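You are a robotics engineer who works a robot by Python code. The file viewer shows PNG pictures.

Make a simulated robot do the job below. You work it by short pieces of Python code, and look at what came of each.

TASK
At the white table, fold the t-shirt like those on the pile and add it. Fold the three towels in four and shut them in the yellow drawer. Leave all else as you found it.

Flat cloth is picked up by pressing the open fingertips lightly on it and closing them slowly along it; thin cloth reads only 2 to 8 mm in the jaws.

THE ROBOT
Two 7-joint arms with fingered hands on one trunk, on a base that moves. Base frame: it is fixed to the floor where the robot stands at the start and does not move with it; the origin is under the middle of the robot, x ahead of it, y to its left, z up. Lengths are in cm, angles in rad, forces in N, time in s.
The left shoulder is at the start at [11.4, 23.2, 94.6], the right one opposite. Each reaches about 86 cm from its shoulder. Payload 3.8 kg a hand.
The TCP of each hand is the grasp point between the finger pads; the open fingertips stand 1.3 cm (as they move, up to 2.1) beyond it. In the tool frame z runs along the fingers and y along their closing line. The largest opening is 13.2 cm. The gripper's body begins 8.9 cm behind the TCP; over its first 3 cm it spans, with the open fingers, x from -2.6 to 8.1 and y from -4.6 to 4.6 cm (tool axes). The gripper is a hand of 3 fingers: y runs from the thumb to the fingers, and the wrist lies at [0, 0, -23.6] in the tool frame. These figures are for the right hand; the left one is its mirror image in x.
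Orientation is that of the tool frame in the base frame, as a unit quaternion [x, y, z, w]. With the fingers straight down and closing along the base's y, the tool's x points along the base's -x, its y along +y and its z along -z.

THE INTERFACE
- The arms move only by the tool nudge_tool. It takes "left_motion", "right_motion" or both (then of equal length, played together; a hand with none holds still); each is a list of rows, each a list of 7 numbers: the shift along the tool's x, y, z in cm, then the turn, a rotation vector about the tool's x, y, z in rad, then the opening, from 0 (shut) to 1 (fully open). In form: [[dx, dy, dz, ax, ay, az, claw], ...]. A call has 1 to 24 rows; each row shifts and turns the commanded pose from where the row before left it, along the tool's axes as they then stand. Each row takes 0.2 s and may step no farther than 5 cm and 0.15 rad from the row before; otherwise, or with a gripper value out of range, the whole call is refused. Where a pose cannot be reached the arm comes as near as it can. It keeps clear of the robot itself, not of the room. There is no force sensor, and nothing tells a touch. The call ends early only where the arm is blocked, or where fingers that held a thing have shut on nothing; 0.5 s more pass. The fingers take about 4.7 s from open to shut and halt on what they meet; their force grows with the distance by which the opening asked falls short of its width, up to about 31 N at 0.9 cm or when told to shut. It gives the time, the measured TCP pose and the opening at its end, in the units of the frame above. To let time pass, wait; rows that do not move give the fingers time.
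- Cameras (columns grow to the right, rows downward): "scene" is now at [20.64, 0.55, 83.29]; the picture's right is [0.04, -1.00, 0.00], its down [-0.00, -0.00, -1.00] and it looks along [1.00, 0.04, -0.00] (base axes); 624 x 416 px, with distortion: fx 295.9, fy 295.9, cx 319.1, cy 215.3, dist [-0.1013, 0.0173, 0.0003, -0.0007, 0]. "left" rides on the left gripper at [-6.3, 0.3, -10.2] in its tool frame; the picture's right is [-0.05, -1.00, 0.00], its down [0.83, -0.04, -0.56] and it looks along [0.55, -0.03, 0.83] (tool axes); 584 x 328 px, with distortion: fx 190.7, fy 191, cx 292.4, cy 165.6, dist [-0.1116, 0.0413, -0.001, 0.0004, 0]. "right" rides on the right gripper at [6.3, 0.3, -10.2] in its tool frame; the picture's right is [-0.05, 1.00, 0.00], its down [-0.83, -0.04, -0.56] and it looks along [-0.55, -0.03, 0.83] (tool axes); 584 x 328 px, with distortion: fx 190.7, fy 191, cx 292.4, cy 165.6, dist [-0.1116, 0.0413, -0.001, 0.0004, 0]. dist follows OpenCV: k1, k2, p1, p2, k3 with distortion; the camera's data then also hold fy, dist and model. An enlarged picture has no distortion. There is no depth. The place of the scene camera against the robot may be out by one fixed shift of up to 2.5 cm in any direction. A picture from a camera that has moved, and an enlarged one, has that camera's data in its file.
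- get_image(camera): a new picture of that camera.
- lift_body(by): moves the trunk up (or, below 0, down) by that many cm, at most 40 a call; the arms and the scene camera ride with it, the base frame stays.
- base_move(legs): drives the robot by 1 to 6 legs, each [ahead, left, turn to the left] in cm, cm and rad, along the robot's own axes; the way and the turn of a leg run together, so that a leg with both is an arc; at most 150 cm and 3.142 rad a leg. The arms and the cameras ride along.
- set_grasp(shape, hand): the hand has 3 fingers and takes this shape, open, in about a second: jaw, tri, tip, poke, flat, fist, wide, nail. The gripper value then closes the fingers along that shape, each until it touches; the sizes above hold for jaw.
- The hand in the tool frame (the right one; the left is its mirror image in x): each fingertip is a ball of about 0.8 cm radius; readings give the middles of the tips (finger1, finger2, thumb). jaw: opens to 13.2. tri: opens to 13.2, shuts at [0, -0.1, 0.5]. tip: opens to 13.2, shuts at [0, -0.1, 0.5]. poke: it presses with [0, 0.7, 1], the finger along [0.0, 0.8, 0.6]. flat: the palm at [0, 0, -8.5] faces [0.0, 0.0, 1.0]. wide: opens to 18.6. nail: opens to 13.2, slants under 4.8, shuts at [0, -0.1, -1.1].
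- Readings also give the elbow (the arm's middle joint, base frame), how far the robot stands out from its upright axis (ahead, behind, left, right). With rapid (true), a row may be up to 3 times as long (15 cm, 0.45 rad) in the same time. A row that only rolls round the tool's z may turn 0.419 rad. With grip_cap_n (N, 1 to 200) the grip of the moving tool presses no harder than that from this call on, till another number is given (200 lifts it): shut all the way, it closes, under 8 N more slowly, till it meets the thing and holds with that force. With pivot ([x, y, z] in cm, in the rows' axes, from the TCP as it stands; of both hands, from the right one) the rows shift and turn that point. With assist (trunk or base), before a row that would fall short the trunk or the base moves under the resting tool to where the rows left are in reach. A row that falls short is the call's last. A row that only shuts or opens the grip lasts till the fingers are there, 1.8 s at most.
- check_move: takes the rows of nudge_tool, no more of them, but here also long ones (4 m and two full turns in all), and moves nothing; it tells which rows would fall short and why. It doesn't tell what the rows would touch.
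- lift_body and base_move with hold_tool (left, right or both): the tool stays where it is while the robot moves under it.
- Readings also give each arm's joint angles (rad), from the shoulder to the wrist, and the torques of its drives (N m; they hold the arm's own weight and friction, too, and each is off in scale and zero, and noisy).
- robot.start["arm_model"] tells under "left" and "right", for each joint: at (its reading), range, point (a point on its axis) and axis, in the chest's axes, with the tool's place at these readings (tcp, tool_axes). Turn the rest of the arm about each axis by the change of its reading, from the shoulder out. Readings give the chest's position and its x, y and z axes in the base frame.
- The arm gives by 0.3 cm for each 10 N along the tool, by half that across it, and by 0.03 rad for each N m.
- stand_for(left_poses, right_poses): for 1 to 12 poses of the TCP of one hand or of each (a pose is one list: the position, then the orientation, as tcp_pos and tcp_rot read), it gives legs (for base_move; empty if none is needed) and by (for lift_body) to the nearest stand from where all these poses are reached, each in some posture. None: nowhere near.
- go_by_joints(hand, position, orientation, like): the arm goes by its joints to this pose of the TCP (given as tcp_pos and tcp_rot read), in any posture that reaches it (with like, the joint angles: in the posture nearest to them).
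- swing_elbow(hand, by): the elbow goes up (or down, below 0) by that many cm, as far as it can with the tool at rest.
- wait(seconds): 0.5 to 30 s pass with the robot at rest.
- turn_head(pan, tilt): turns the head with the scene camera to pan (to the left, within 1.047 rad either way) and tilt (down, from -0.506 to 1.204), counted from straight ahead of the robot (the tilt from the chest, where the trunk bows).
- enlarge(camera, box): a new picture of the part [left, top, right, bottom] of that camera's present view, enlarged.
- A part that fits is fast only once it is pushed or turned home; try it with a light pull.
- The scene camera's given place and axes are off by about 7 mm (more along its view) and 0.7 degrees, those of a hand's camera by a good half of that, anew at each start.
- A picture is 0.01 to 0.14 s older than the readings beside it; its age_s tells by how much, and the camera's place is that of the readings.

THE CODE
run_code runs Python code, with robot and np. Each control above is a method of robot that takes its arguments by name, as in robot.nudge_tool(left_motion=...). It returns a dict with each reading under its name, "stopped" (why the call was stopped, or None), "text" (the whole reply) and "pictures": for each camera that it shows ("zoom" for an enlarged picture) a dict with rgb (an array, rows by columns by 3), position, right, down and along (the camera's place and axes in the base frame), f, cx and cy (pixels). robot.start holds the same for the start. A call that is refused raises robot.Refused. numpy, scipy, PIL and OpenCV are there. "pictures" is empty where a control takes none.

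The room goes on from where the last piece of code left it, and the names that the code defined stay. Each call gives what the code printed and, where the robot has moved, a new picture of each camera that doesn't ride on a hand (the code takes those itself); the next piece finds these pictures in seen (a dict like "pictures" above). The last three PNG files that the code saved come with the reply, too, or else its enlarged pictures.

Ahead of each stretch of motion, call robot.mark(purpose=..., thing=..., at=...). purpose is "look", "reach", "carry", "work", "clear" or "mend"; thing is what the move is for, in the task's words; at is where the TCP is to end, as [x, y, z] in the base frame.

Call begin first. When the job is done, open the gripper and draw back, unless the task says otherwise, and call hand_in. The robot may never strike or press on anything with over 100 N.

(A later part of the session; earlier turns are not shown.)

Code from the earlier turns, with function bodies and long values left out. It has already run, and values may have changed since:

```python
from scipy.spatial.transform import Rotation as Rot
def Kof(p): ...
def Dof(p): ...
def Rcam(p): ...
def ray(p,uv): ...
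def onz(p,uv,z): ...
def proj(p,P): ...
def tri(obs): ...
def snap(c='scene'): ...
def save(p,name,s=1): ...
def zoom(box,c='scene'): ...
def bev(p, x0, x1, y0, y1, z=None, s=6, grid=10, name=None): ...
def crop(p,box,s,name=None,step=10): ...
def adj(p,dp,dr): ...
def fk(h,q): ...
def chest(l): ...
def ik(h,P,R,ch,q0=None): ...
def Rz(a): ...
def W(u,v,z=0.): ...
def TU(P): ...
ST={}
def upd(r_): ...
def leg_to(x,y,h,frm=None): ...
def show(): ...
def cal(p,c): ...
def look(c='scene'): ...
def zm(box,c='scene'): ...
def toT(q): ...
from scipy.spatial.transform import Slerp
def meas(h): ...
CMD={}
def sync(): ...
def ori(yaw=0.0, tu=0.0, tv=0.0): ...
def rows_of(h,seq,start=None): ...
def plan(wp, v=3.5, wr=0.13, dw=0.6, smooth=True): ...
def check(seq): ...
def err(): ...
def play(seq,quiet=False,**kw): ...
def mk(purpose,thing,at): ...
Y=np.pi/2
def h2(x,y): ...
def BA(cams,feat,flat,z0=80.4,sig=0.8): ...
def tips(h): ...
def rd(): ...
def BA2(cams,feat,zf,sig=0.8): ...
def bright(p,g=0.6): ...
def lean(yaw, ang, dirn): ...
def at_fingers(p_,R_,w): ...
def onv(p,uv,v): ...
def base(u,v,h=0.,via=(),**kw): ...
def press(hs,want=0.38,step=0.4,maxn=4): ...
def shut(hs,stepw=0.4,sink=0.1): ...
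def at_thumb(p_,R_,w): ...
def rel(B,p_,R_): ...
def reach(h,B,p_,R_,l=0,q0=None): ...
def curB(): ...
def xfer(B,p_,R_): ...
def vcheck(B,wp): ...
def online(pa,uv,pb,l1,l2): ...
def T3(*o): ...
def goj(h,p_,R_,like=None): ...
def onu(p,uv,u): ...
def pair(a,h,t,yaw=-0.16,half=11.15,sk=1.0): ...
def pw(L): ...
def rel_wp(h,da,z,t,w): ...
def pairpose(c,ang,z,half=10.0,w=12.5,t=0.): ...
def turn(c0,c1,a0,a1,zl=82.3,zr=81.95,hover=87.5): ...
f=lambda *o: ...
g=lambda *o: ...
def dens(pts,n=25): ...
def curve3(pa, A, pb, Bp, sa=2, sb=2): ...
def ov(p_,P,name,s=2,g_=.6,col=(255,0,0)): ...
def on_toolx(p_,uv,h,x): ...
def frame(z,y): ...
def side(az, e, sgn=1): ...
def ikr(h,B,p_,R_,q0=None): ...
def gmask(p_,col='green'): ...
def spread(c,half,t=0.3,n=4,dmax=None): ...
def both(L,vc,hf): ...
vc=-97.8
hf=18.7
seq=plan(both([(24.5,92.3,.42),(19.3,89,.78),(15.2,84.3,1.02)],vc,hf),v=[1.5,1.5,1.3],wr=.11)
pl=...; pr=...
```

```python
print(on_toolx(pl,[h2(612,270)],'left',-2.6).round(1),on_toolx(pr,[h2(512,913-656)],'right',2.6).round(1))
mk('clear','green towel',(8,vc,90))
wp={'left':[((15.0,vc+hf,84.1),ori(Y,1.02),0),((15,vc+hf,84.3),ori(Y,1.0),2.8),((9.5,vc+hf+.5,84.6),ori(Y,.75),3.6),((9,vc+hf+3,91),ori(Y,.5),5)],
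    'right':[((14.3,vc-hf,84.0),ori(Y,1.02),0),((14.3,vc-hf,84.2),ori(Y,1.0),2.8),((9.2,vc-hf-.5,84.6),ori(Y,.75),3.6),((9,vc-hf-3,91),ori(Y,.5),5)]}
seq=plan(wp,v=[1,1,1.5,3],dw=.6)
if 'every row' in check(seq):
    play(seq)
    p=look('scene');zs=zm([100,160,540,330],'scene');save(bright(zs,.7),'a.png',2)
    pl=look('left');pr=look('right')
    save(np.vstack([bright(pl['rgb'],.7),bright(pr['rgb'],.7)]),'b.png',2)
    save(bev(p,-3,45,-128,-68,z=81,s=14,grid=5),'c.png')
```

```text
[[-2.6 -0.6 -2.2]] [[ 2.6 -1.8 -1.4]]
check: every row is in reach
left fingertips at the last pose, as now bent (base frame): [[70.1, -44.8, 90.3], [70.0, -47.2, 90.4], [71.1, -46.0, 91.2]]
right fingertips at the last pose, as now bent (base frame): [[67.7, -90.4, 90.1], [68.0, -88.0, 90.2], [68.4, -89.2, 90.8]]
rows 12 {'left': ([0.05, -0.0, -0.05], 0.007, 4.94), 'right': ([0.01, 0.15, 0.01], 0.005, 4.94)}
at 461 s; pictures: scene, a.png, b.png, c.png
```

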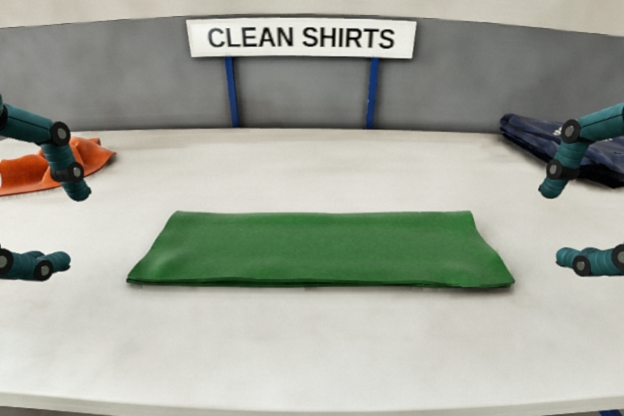

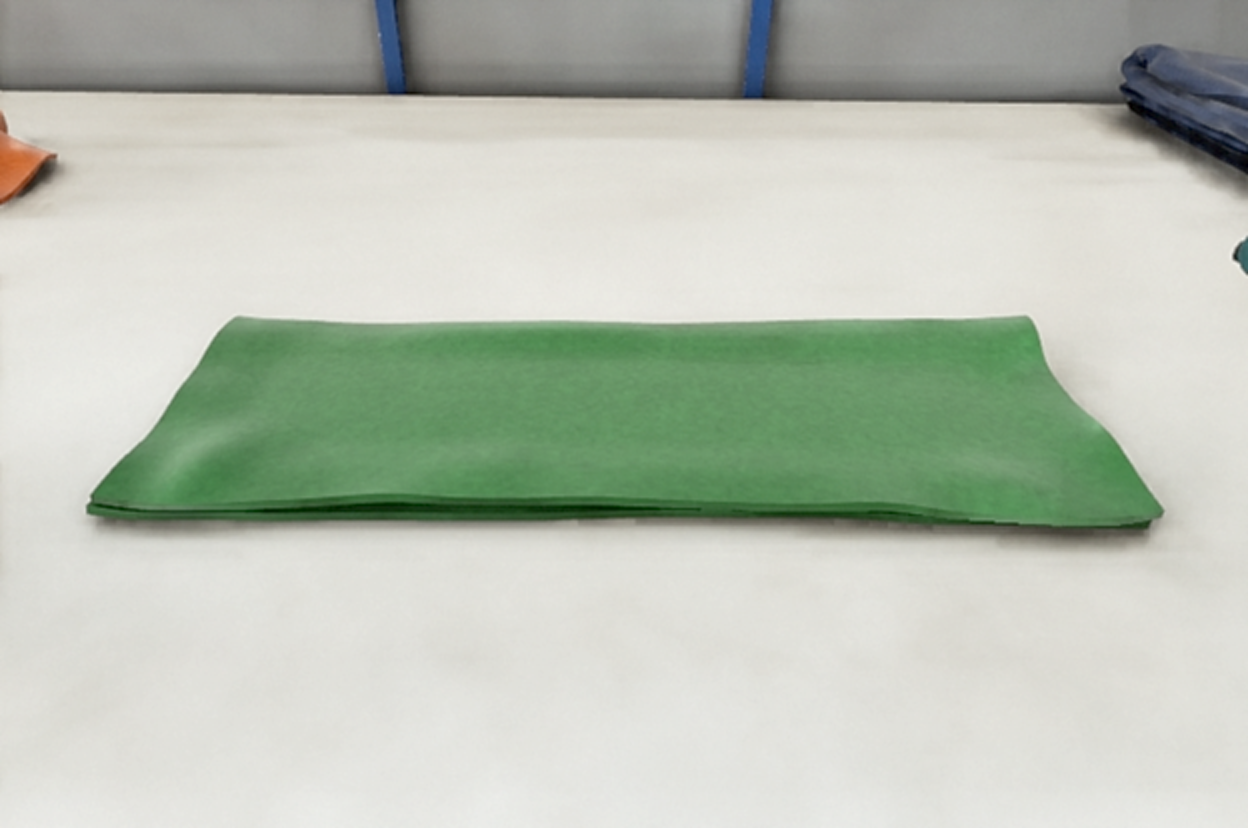

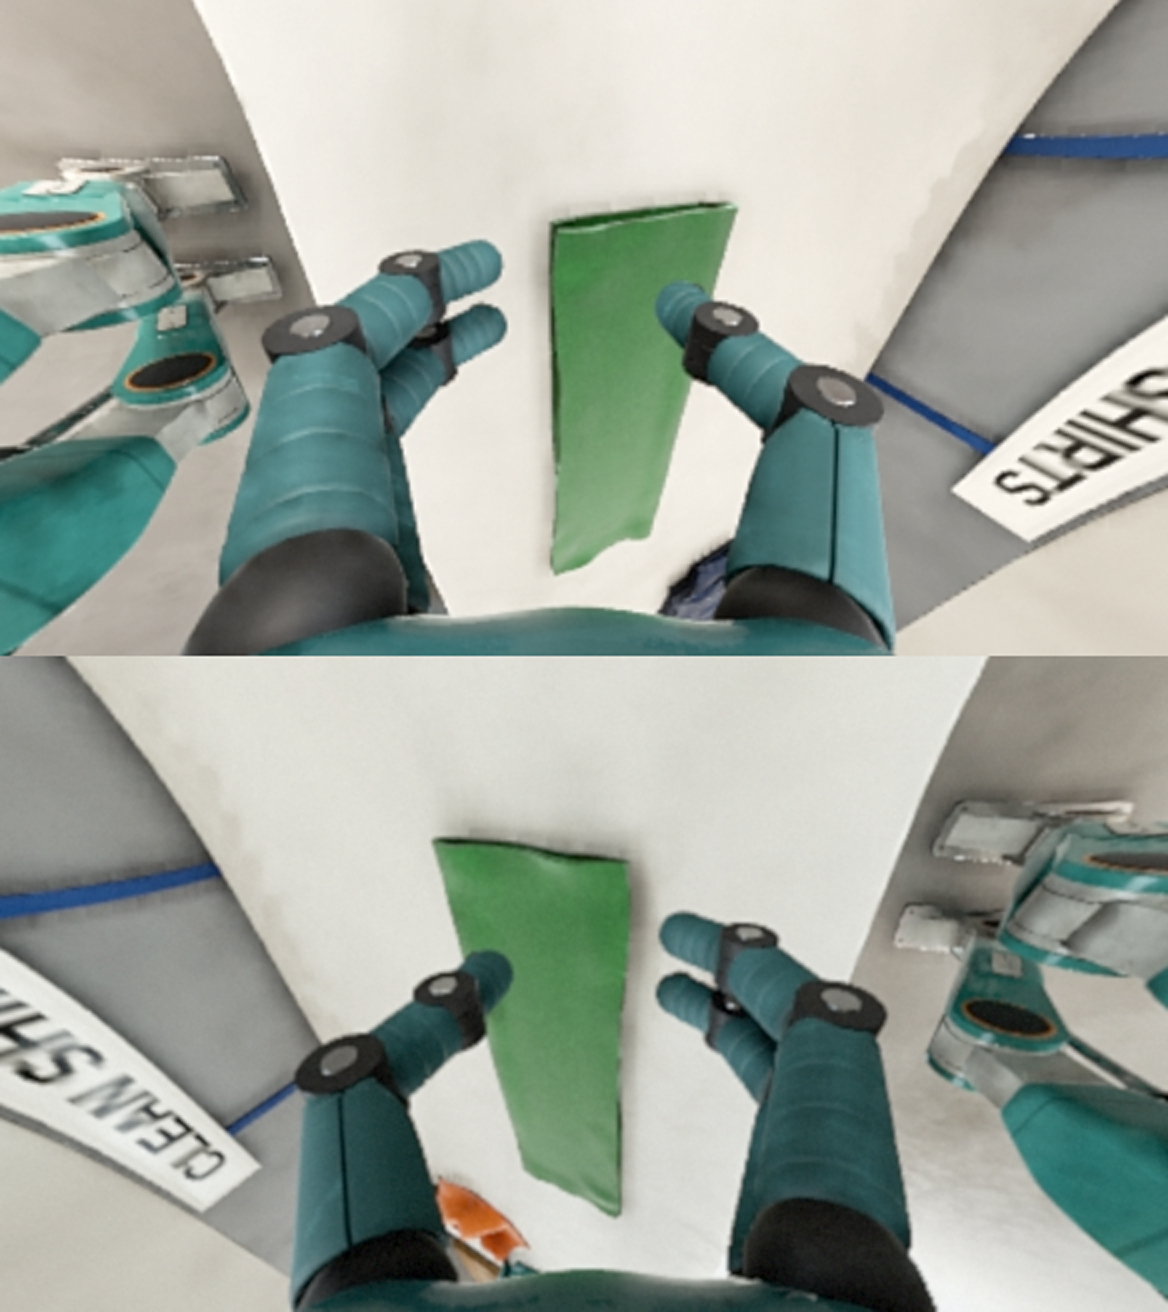

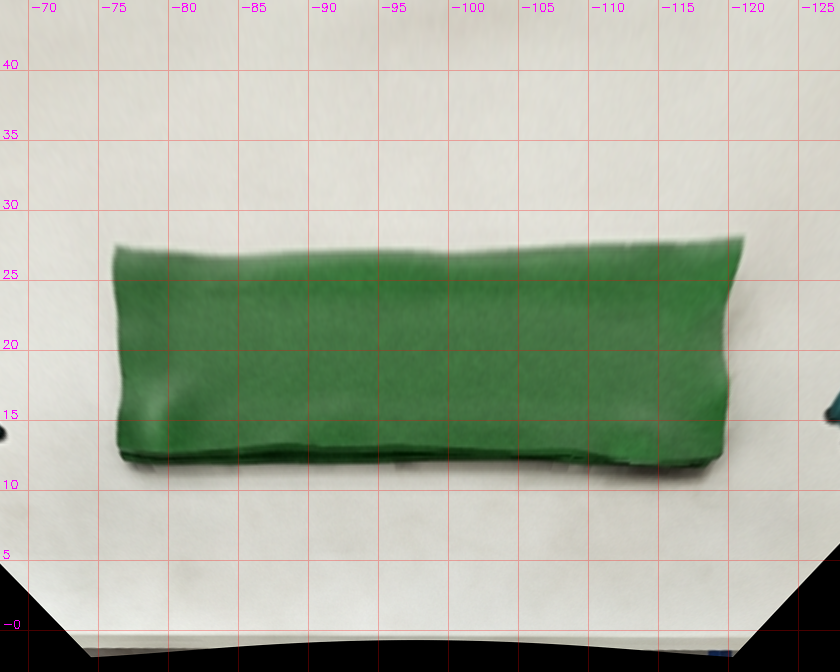

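```python
mk('reach','orange towel',(22,-40,98))
base(-22,-54,0.)
B=curB()
seq=plan({'left':[((26,-33,101),ori(Y,.45),5)],'right':[((27,-64,96),ori(Y,.5),5)]},v=3)
play(seq)
p=look('scene');c=proj(p,[44,-44,83])[0];print(c)
zs=zm([int(c[0]-75),int(c[1]-50),int(c[0]+75),int(c[1]+50)],'scene');save(bright(zs,.7),'a.png',2)
def zat(cam,P,r_):
    q_=look(cam);c=proj(q_,P)[0];Wd,Ht=q_['rgb'].shape[1],q_['rgb'].shape[0];k=Ht/Wd
    x0=int(np.clip(c[0]-r_,0,Wd-2*r_));y0=int(np.clip(c[1]-r_*k,0,Ht-2*r_*k))
    return zm([x0,y0,x0+2*r_,int(y0+2*r_*k)],cam)
zl=zat('left',[44,-44,83],105);zr=zat('right',[44,-44,83],105)
save(bright(zl,.7),'b.png',2);save(bright(zr,.7),'c.png',2)
```

```text
base [-22.47 -54.31] 0.007
rows 5 {'left': ([-0.0, -0.23, -0.01], 0.003, 4.96), 'right': ([-0.01, -0.11, -0.03], 0.005, 4.99)}
[260.  178.3]
at 467 s; pictures: scene, a.png, b.png, c.png
```

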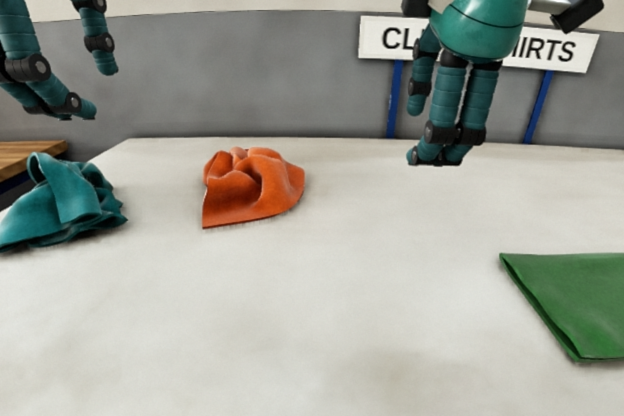

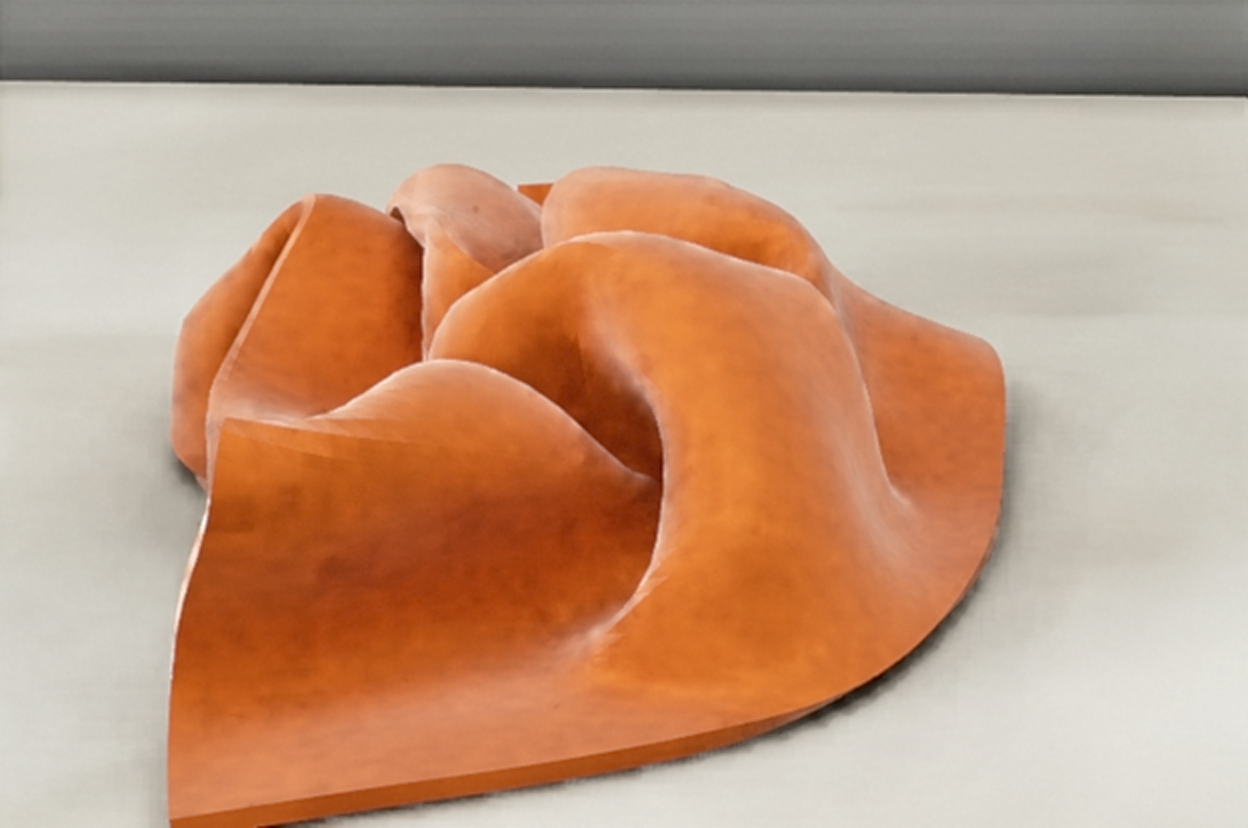

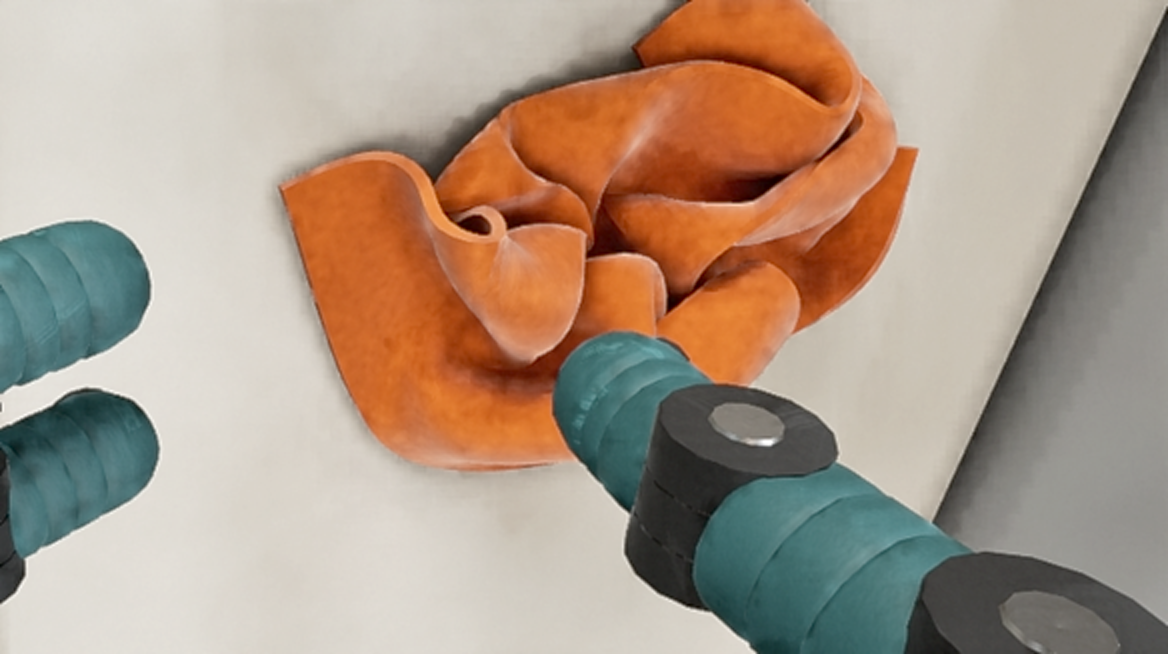

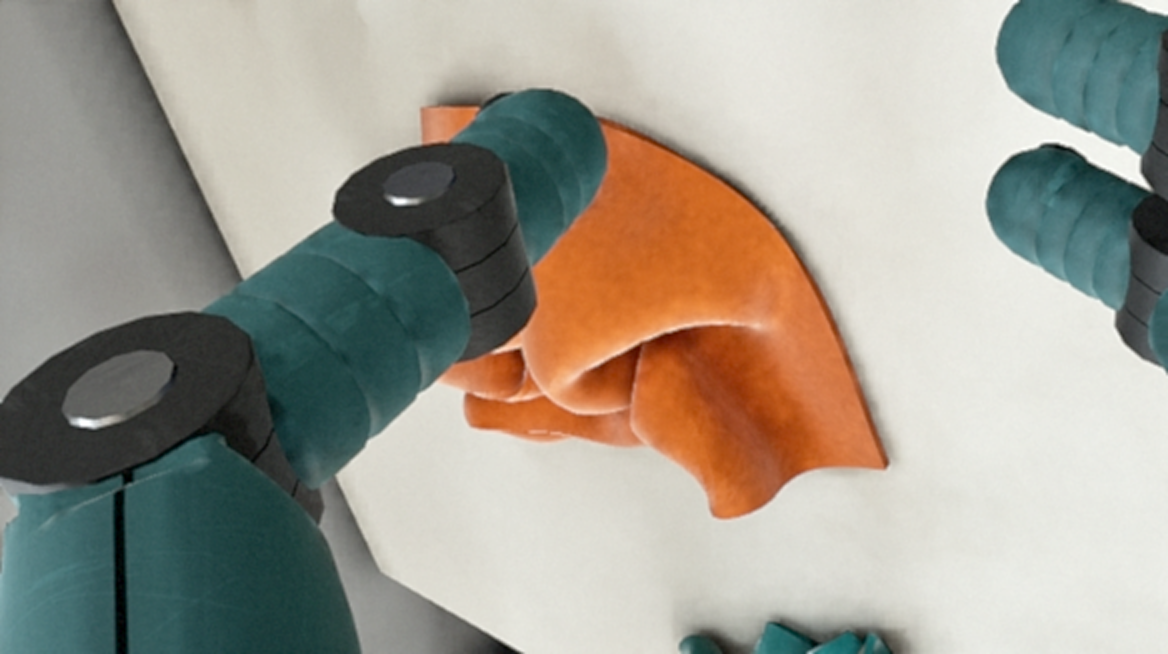

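```python
print('F',g((zl,(281,187)),(zr,(887,466))))
print('far corner',g((zl,(915,149)),(zs,(518,186))))
print('edge1',onz(zs,[h2(170,818),h2(500,765),h2(760,715),h2(900,640),h2(1000,500),h2(1003,360)],80.6).round(1))
X,e=curve3(zs,[(170,818),(170,720),(178,620),(200,540),(212,470),(222,420)],zl,[(281,187),(320,170),(360,155),(400,160),(425,190),(435,220),(465,237)]);print(np.c_[X,e][::3].round(1))
X,e=curve3(zr,[(887,466),(850,466),(810,470),(780,485),(760,505),(725,517)],zl,[(281,187),(320,170),(360,155),(400,160),(425,190),(435,220),(465,237)]);print(np.c_[X,e][::3].round(1))
```

```text
F ([33.2, -37.9, 80.2], [0.23, 0.23])
far corner ([60.0, -38.0, 82.8], [0.31, 0.31])
edge1 [[ 33.  -37.6  80.6]
 [ 34.7 -42.8  80.6]
 [ 36.5 -47.2  80.6]
 [ 39.4 -49.5  80.6]
 [ 45.6 -51.2  80.6]
 [ 53.3 -50.9  80.6]]
[[ 33.1 -37.7  80.6   0.3]
 [ 33.8 -37.4  81.1   0. ]
 [ 35.1 -37.   81.2   0. ]
 [ 36.1 -36.8  81.7   0. ]
 [ 36.7 -36.8  82.4   0. ]
 [ 36.8 -37.1  83.1   0. ]
 [ 36.8 -37.4  83.9   0. ]
 [ 36.6 -37.8  84.7   0. ]
 [ 36.9 -37.9  85.3   0. ]
 [ 37.  -38.   85.7   0. ]
 [ 37.1 -38.1  86.    0.3]]
[[ 33.2 -37.9  80.2   0.5]
 [ 33.7 -37.8  80.3   0. ]
 [ 34.5 -37.5  80.4   0. ]
 [ 35.3 -37.2  80.6   0. ]
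 [ 36.1 -36.9  80.9   0. ]
 [ 36.5 -36.9  81.5   0. ]
 [ 36.9 -37.   82.2   0. ]
 [ 36.9 -37.2  83.    0. ]
 [ 36.9 -37.6  83.8   0. ]
 [ 37.1 -38.1  84.7   0. ]
 [ 37.5 -38.3  85.3   0.1]]
at 467 s; pictures: none, as the robot has not moved
```

```python
sync()
Rg=Rz(0.1)@ori(Y,0.12,-0.2);Pg=np.array([37.2,-38.9,83.9])
mk('reach','orange towel',Pg)
seq=plan({'left':[(Pg-6*Rg[:,2],Rg,5.0),(Pg,Rg,4.6),(Pg,Rg,0)]},v=[3,1.6,1],dw=.55)
if 'every row' in check(seq):
    play(seq);play({'left':[(CMD['left'][0],Rg,0.)]});rd()
    zl=zm([190,60,400,220],'left');save(bright(zl,.7),'b.png',2)
    zs=zat('scene',Pg,80);save(bright(zs,.7),'a.png',2)
```

```text
check: every row is in reach
left fingertips at the last pose, as now bent (base frame): [[97.8, -9.6, 82.8], [97.8, -11.9, 83.3], [104.4, -10.4, 83.9]]
rows 18 {'left': ([-0.04, 0.06, -0.01], 0.003, 1.03), 'right': ([-0.03, -0.02, 0.01], 0.004, 4.99)}
rows 1 {'left': ([-0.04, 0.05, -0.01], 0.003, 0.99), 'right': ([-0.03, -0.02, 0.01], 0.004, 4.99)}
  left dz -0.01 w 0.99 tips [ 0.76  0.22  0.9   0.27 -0.47  0.05] tq [17.13, 6.29, 5.76, 1.06, 0.0, 0.27, -0.03]
  right dz 0.01 w 4.99 tips [ 3.33  0.52  3.37  0.52 -3.44  0.4 ] tq [15.45, 4.97, 6.51, 0.07, -0.35, -0.03, 0.01]
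at 472 s; pictures: scene, b.png, a.png
```

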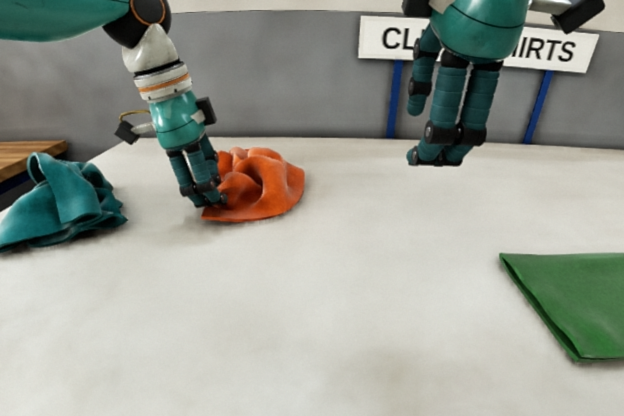

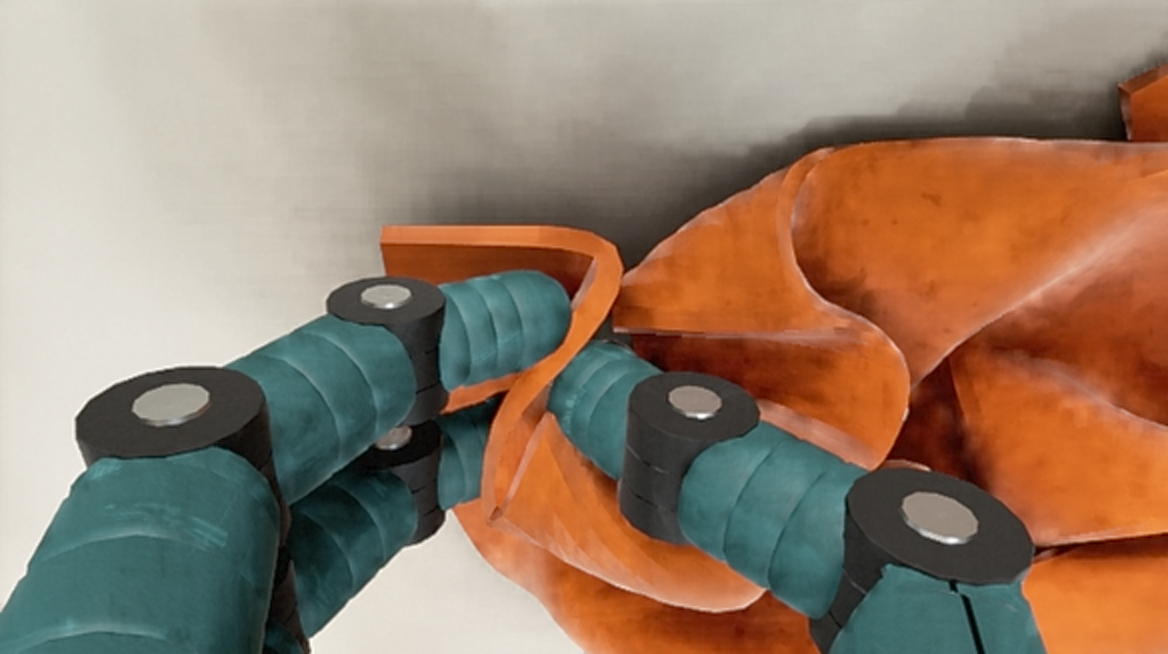

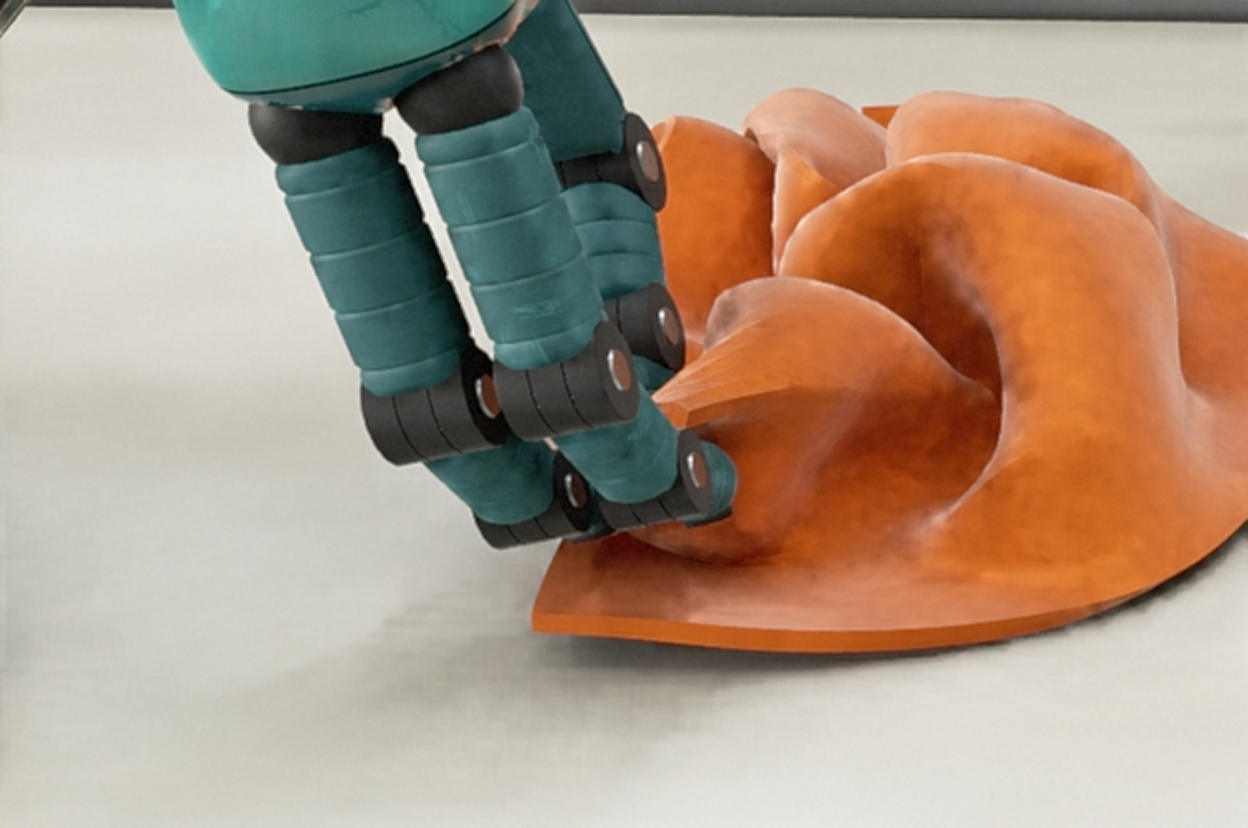

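```python
mk('work','orange towel',(26,-48,135))
wp={'left':[((38,-40,95),ori(Y,.2,-.1)),((36,-43,115),ori(Y,.5)),((26,-48,135),ori(Y,0.7))],
    'right':[((26,-68,97),ori(Y,.5,.1)),((23,-75,101),ori(Y,.5,.5)),((21,-78,104),ori(Y,.5,.8))]}
seq=plan(wp,v=[2,2.8,2.4])
if 'every row' in check(seq):
    play(seq)
    upd(robot.turn_head(pan=0.1,tilt=-0.05));show()
    p=look('scene');save(bright(p,.7),'a.png',2)
    pl=look('left');pr=look('right')
    save(np.vstack([bright(pl['rgb'],.7),bright(pr['rgb'],.7)]),'b.png',2)
```

```text
check: every row is in reach
left fingertips at the last pose, as now bent (base frame): [[89.1, -17.8, 134.4], [88.8, -20.1, 134.2], [89.8, -19.0, 135.3]]
right fingertips at the last pose, as now bent (base frame): [[80.0, -48.3, 101.4], [79.7, -46.6, 103.1], [85.6, -49.1, 105.2]]
rows 23 {'left': ([0.15, 0.02, 0.01], 0.009, 0.76), 'right': ([0.04, 0.02, -0.01], 0.004, 4.99)}
left T [ 26.15 -48.   135.02] rot [-0.646, 0.683, -0.247, 0.235] w 0.76 q [2.208, 0.853, -1.077, 1.567, 1.506, -1.784, -1.951]
right T [ 21.   -77.99 104.02] rot [-0.612, 0.648, 0.089, 0.444] w 4.99 q [0.881, 1.763, -0.897, 2.135, 2.316, -0.497, -2.934]
base [40.51, -22.41, -0.053] [-22.47 -54.36   0.  ] trunk [-48.1, 0.1] clock 479.2
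at 481 s; pictures: scene, a.png, b.png
```

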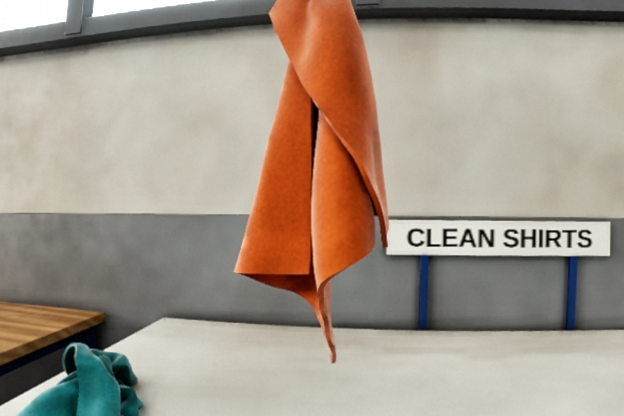

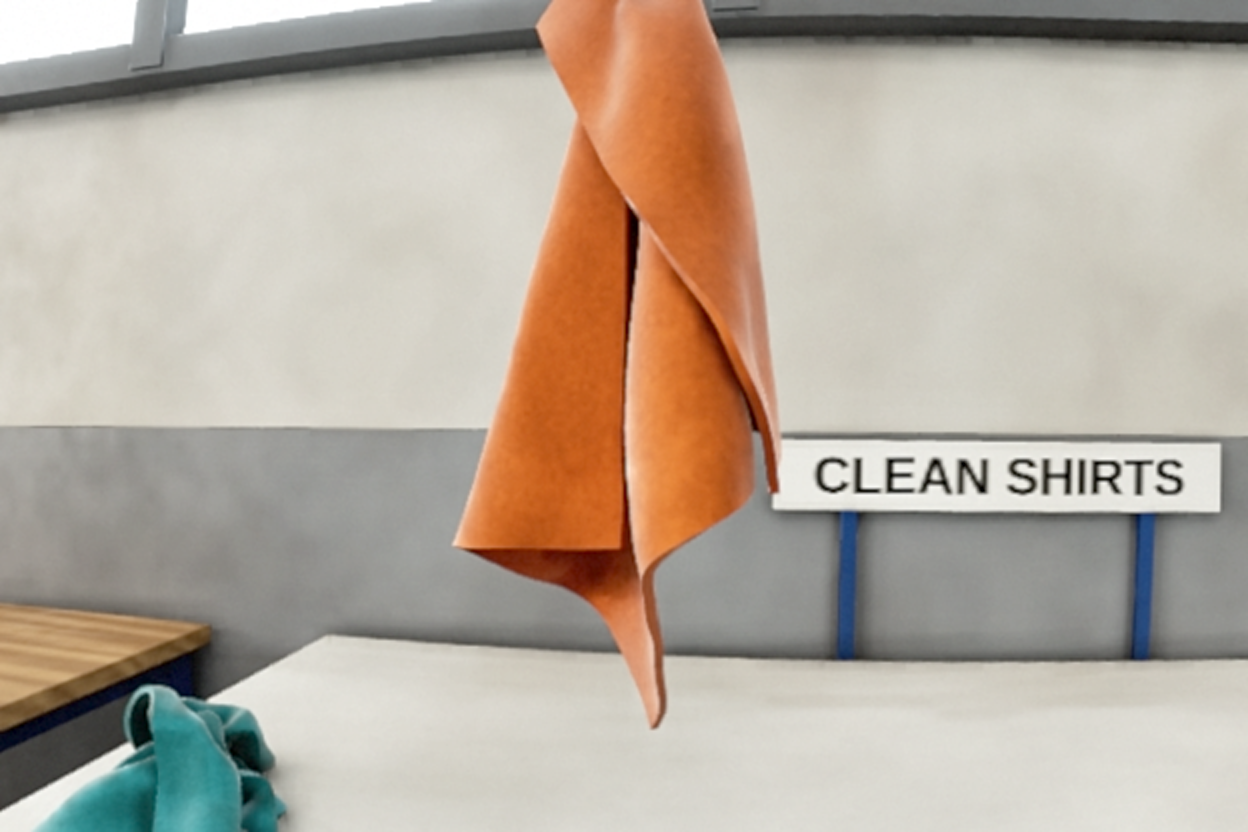

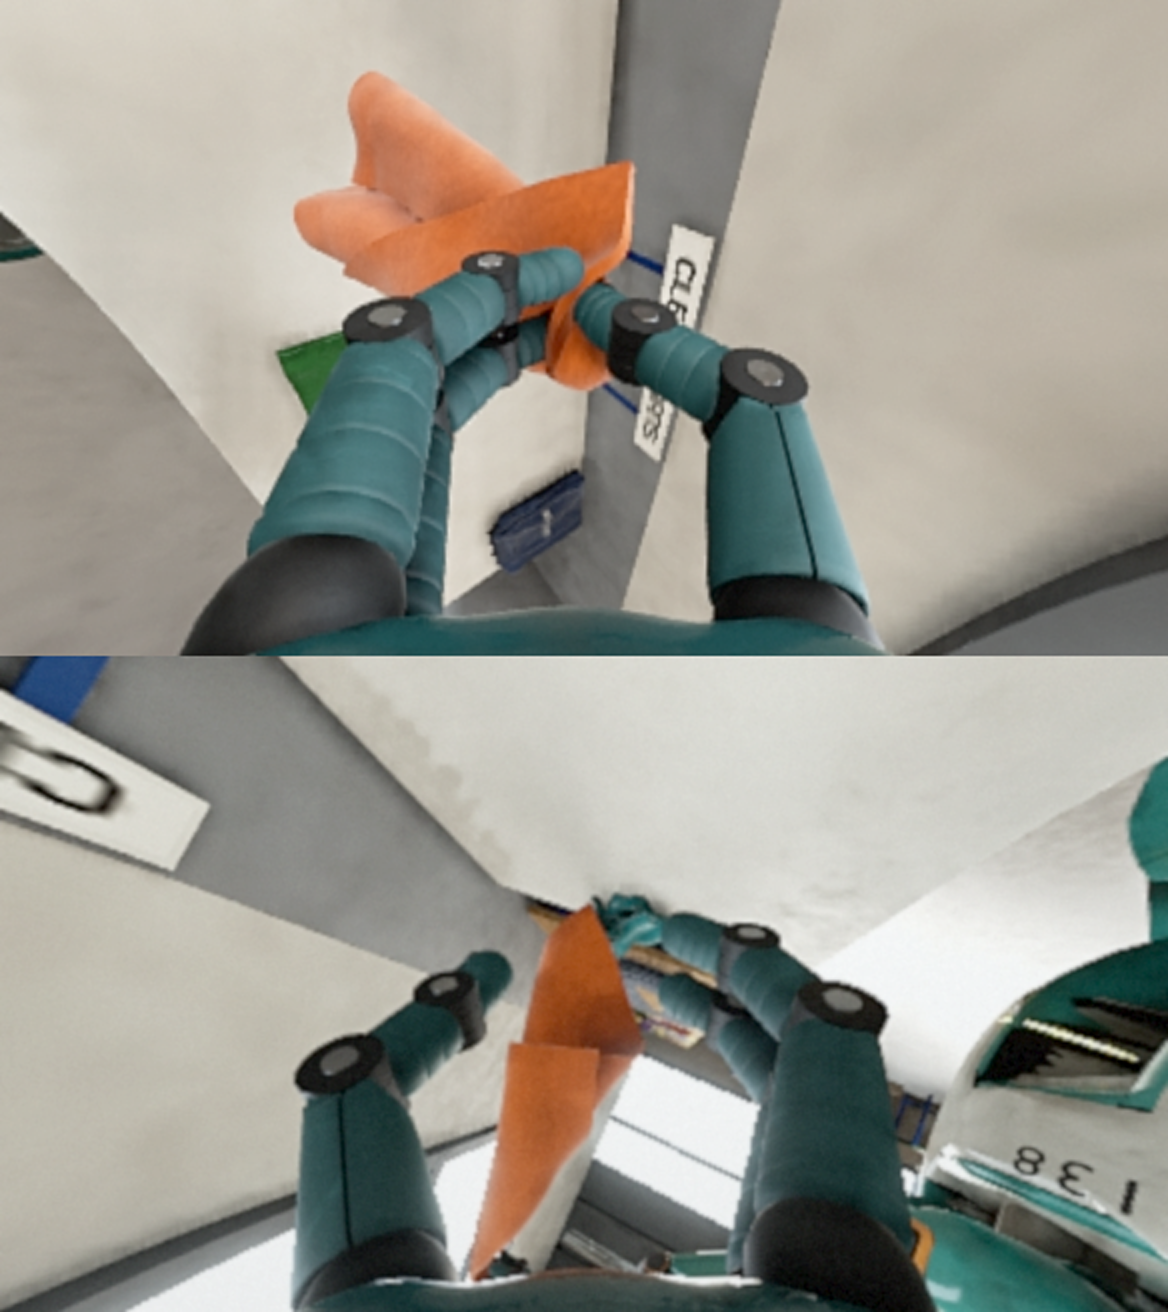

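```python
p=look('scene');zs=zm([270,260,400,380],'scene');save(bright(zs,.7),'a.png',2)
zr=zm([230,110,360,215],'right');save(bright(zr,.7),'b.png',2)
B=curB()
for az in(np.pi,3.6,4.0,4.4,4.7):
  for sg in(1,-1):
    R_=side(az,0.1,sg)
    q0=ST['right_joint angles'] if R_[2,0]>0 else ST['right_joint angles'][:4]+[0.8,-0.8,0.3]
    print(az,sg,'cam z',R_[2,0].round(1),ikr('right',B,(B[0]+50,B[1]+2,99),R_),ikr('right',B,(B[0]+50,B[1]+2,99),R_,[1,1,-1,2,1,-0.8,0.3]))
```

```text
3.141592653589793 1 cam z 1.0 e=0.0 q=[1.6, 0.4, -1.8, 2.0, -0.1, -1.9, -2.7] e=0.0 q=[0.4, -0.1, -0.8, 1.9, -1.0, -1.1, 2.4]
3.141592653589793 -1 cam z -1.0 e=0.4 q=[1.3, 0.4, -1.5, 2.0, 2.8, 1.8, -3.0] e=0.0 q=[1.2, 0.4, -1.4, 2.0, -0.4, -1.8, 0.0]
3.6 1 cam z 1.0 e=0.0 q=[1.2, 0.7, -1.5, 2.1, -0.5, -1.2, -3.0] e=0.0 q=[0.2, -0.2, -0.3, 2.1, 0.0, -0.7, 1.3]
3.6 -1 cam z -1.0 e=0.0 q=[1.2, 0.7, -1.5, 2.1, 2.7, 1.2, -3.0] e=0.0 q=[1.0, 0.7, -1.3, 2.1, -0.5, -1.1, -0.1]
4.0 1 cam z 1.0 e=0.0 q=[1.0, 0.9, -1.3, 2.0, -0.6, -0.5, -3.0] e=0.0 q=[0.4, 0.3, -0.4, 2.0, 0.8, -0.7, 1.3]
4.0 -1 cam z -1.0 e=0.0 q=[1.0, 0.9, -1.3, 2.0, 2.6, 0.5, -3.0] e=0.0 q=[0.8, 0.8, -1.0, 2.0, -0.2, -0.4, -0.4]
4.4 1 cam z 1.0 e=0.0 q=[0.9, 0.9, -0.9, 1.7, -0.7, 0.3, -3.0] e=0.0 q=[0.6, 0.6, -0.5, 1.7, 1.8, -0.6, 0.6]
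4.4 -1 cam z -1.0 e=0.0 q=[0.9, 0.8, -0.9, 1.7, 2.4, -0.3, -2.9] e=0.0 q=[1.1, 0.9, -1.2, 1.8, 0.2, 0.2, -0.5]
4.7 1 cam z 1.0 e=0.0 q=[0.9, 0.6, -0.7, 1.4, -0.8, 0.9, -3.0] e=0.0 q=[0.8, 0.5, -0.5, 1.4, 2.1, -1.0, 0.3]
4.7 -1 cam z -1.0 e=0.0 q=[0.9, 0.6, -0.7, 1.4, 2.3, -0.9, -3.0] e=0.0 q=[1.2, 0.9, -1.4, 1.4, 0.1, 0.7, -0.4]
at 484 s; pictures: a.png, b.png
```

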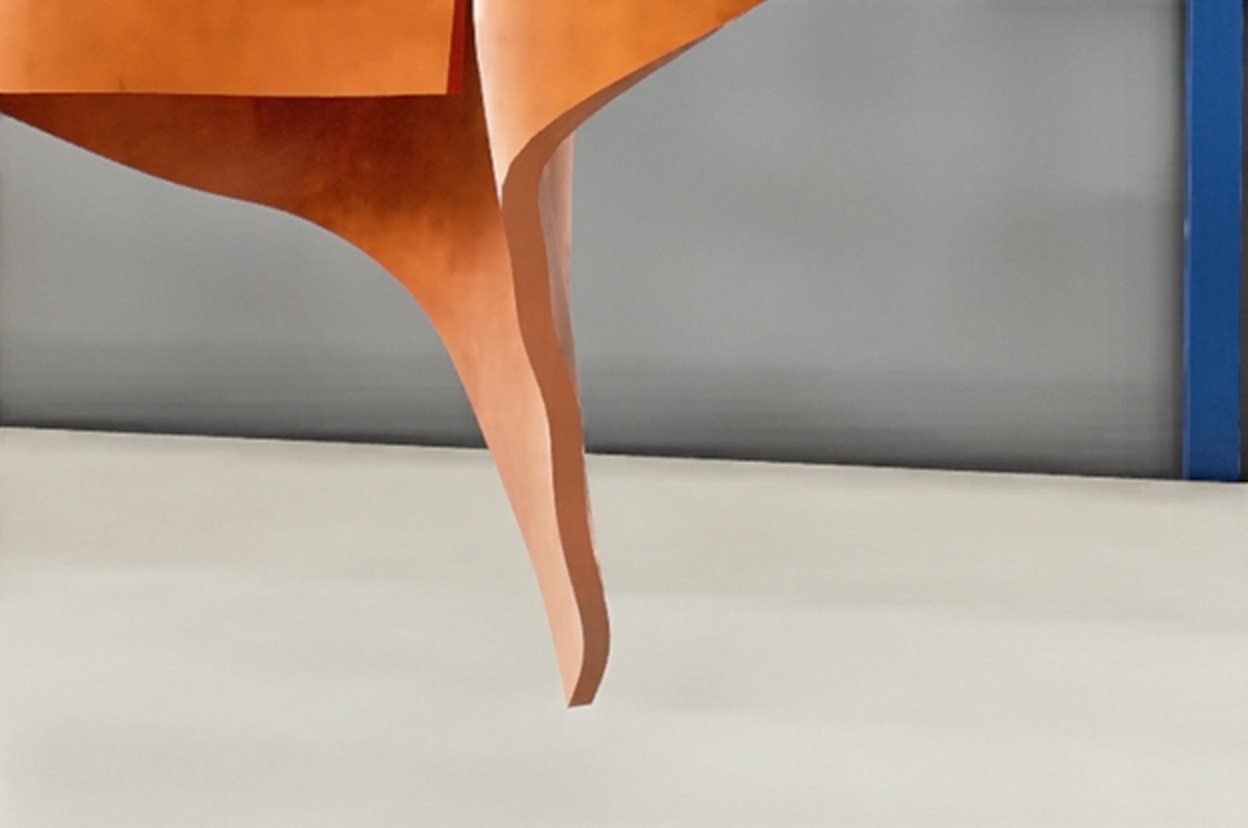

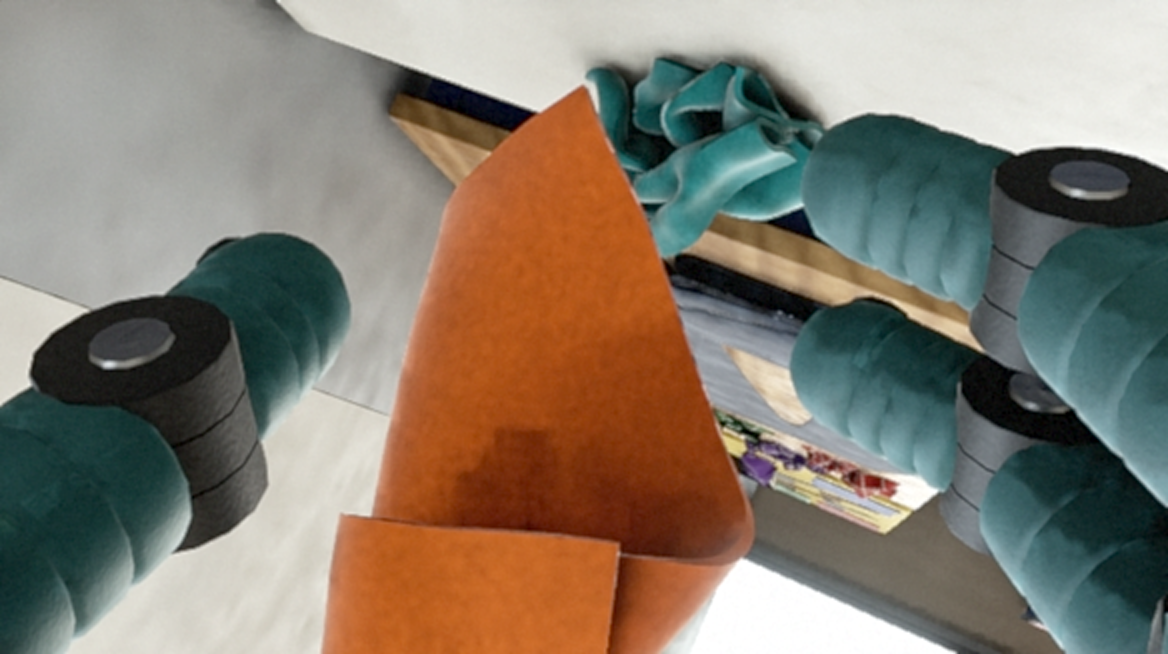

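```python
X,e=curve3(zs,[(580,705),(597,630),(570,510),(560,410),(530,300),(520,190)],zr,[(584,86),(615,150),(660,255),(700,380),(735,470),(753,530)]);print(np.c_[X,e][::3].round(1))
X2,e=curve3(zs,[(572,705),(550,600),(510,490),(450,340),(400,280)],zr,[(584,86),(540,112),(490,155),(455,190),(440,220)]);print(np.c_[X2,e][::4].round(1))
print('Lg',onv(zs,[h2(450,94)],-48).round(1))
```

```text
[[ 30.4 -50.8  94.3   0. ]
 [ 29.2 -51.   95.5   0. ]
 [ 28.  -51.1  96.6   0. ]
 [ 26.5 -51.   98.2   0. ]
 [ 25.5 -50.9  99.4   0. ]
 [ 24.6 -50.9 100.4   0. ]
 [ 23.8 -50.9 101.4   0. ]
 [ 22.9 -50.7 102.3   0. ]
 [ 22.1 -50.6 103.3   0. ]
 [ 21.3 -50.6 104.1   0. ]
 [ 20.7 -50.6 104.9   0. ]]
[[ 32.3 -50.5  93.3   0. ]
 [ 33.2 -50.2  94.    0. ]
 [ 33.9 -49.8  95.    0. ]
 [ 34.7 -49.2  95.9   0. ]
 [ 35.8 -48.3  97.3   0. ]
 [ 36.4 -47.6  98.4   0. ]
 [ 36.7 -46.9  98.9   0.3]]
Lg [[ 35.2 -48.  103. ]]
at 484 s; pictures: none, as the robot has not moved
```

```python
sync()
mk('reach','orange towel',(34,-78,101))
base(-17,-78,0.)
B=curB()
PL=np.array([B[0]+46,B[1]+1,140]);RLh=Rz(0.8)@ori(Y,0.85)
Qe=PL+Rz(0.8)@np.array([5.3,-2.8,-41.2])
RQ=side(3.95,-0.2,1)
pre=Qe+[0,0,2.5]-13*RQ[:,2]
c0=CMD['right'][0]
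seq=plan({'left':[(CMD['left'][0]*.5+PL*.5,Rz(.4)@ori(Y,.78)),(PL,RLh)],'right':[(c0*.5+pre*.5+[-3,-3,0],Rz(.8)@ori(-0.3,1.1),5.5),(pre,RQ,5.5)]},v=2.5,wr=.145)
print(pre,len(seq['right']),[round(Rot.from_matrix(a.T@b).magnitude(),2) for a,b in((CMD['right'][1],Rz(.8)@ori(-0.3,1.1)),(Rz(.8)@ori(-0.3,1.1),RQ))])
q=np.array(ST['right_joint angles'])
for P_,R_,w_ in seq['right'][::3]+[seq['right'][-1]]:
    P,Rr=rel(B,P_,R_);q,e=ik('right',P,Rr,chest(0),q);cp,C=chest(0);print(q.round(1),round(e,1),(cp+C@fk('right',q)[2][3]).round())
check(seq)
```

```text
base [-17.11 -77.37] -0.001
[ 25.79 -83.73  98.72] 27 [1.0, 2.86]
[ 0.9  1.8 -0.9  2.2  2.3 -0.4 -2.8] 0.0 [  8. -55. 125.]
[ 1.   1.8 -1.2  2.3  1.9 -0.1 -2. ] 0.0 [  8. -55. 126.]
[ 1.9  1.7 -2.2  2.5  2.5  0.3 -2.3] 0.0 [ 12. -53. 129.]
[ 1.2  1.7 -1.5  2.4  2.3  0.1 -1.7] 0.0 [ 12. -54. 124.]
[ 0.7  1.5 -0.9  2.3  2.6 -0.1 -1.7] 0.0 [ 11. -55. 117.]
[ 0.5  1.3 -0.7  2.2  2.8 -0.2 -1.6] 0.0 [ 10. -54. 111.]
[ 0.3  1.2 -0.6  2.2  2.8 -0.2 -1.4] 0.0 [  9. -52. 104.]
[ 0.2  1.  -0.6  2.1  2.8 -0.2 -1.1] 0.0 [  7. -49.  99.]
[ 0.2  0.8 -0.5  2.1  2.8 -0.1 -0.8] 0.0 [  5. -45.  94.]
[ 0.1  0.7 -0.5  2.1  2.8 -0.1 -0.7] 0.0 [  4. -43.  92.]
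check: every row is in reach
left fingertips at the last pose, as now bent (base frame): [[89.6, -46.8, 139.4], [91.1, -48.7, 139.2], [90.7, -47.4, 140.4]]
right fingertips at the last pose, as now bent (base frame): [[89.4, -57.0, 99.9], [89.8, -56.6, 97.6], [85.0, -52.0, 98.7]]
at 488 s; pictures: scene
```

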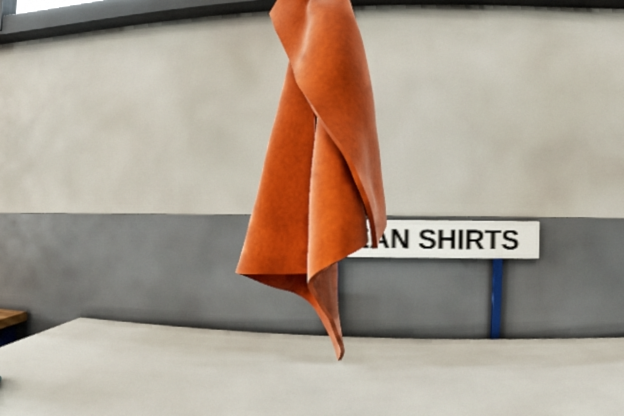

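```python
play(seq);show();print(ST['right_elbow'])
import time
def settle():
    c0=None
    for i in range(4):
        r_=robot.get_image(camera='scene');time.sleep(0.7)
p=look('scene');save(bright(p,.7),'a.png',2)
pr=look('right');save(bright(pr,.7),'b.png',2)
```

```text
rows 27 {'left': ([0.0, -0.19, -0.02], 0.006, 0.75), 'right': ([0.07, -0.13, -0.06], 0.005, 5.47)}
left T [ 28.89 -76.56 139.98] rot [0.833, -0.368, 0.169, -0.376] w 0.75 q [2.662, 0.337, -1.7, 0.909, 1.717, -1.983, -1.508]
right T [ 25.86 -83.86  98.66] rot [0.591, 0.231, 0.719, -0.283] w 5.47 q [0.853, 1.103, -1.468, 2.138, 1.677, 0.813, 0.834]
base [44.48, -45.74, -0.061] [-17.11 -77.41   0.  ] trunk [-48.1, 0.0] clock 497.7
[60.9, -95.59, 107.5]
at 499 s; pictures: scene, a.png, b.png
```

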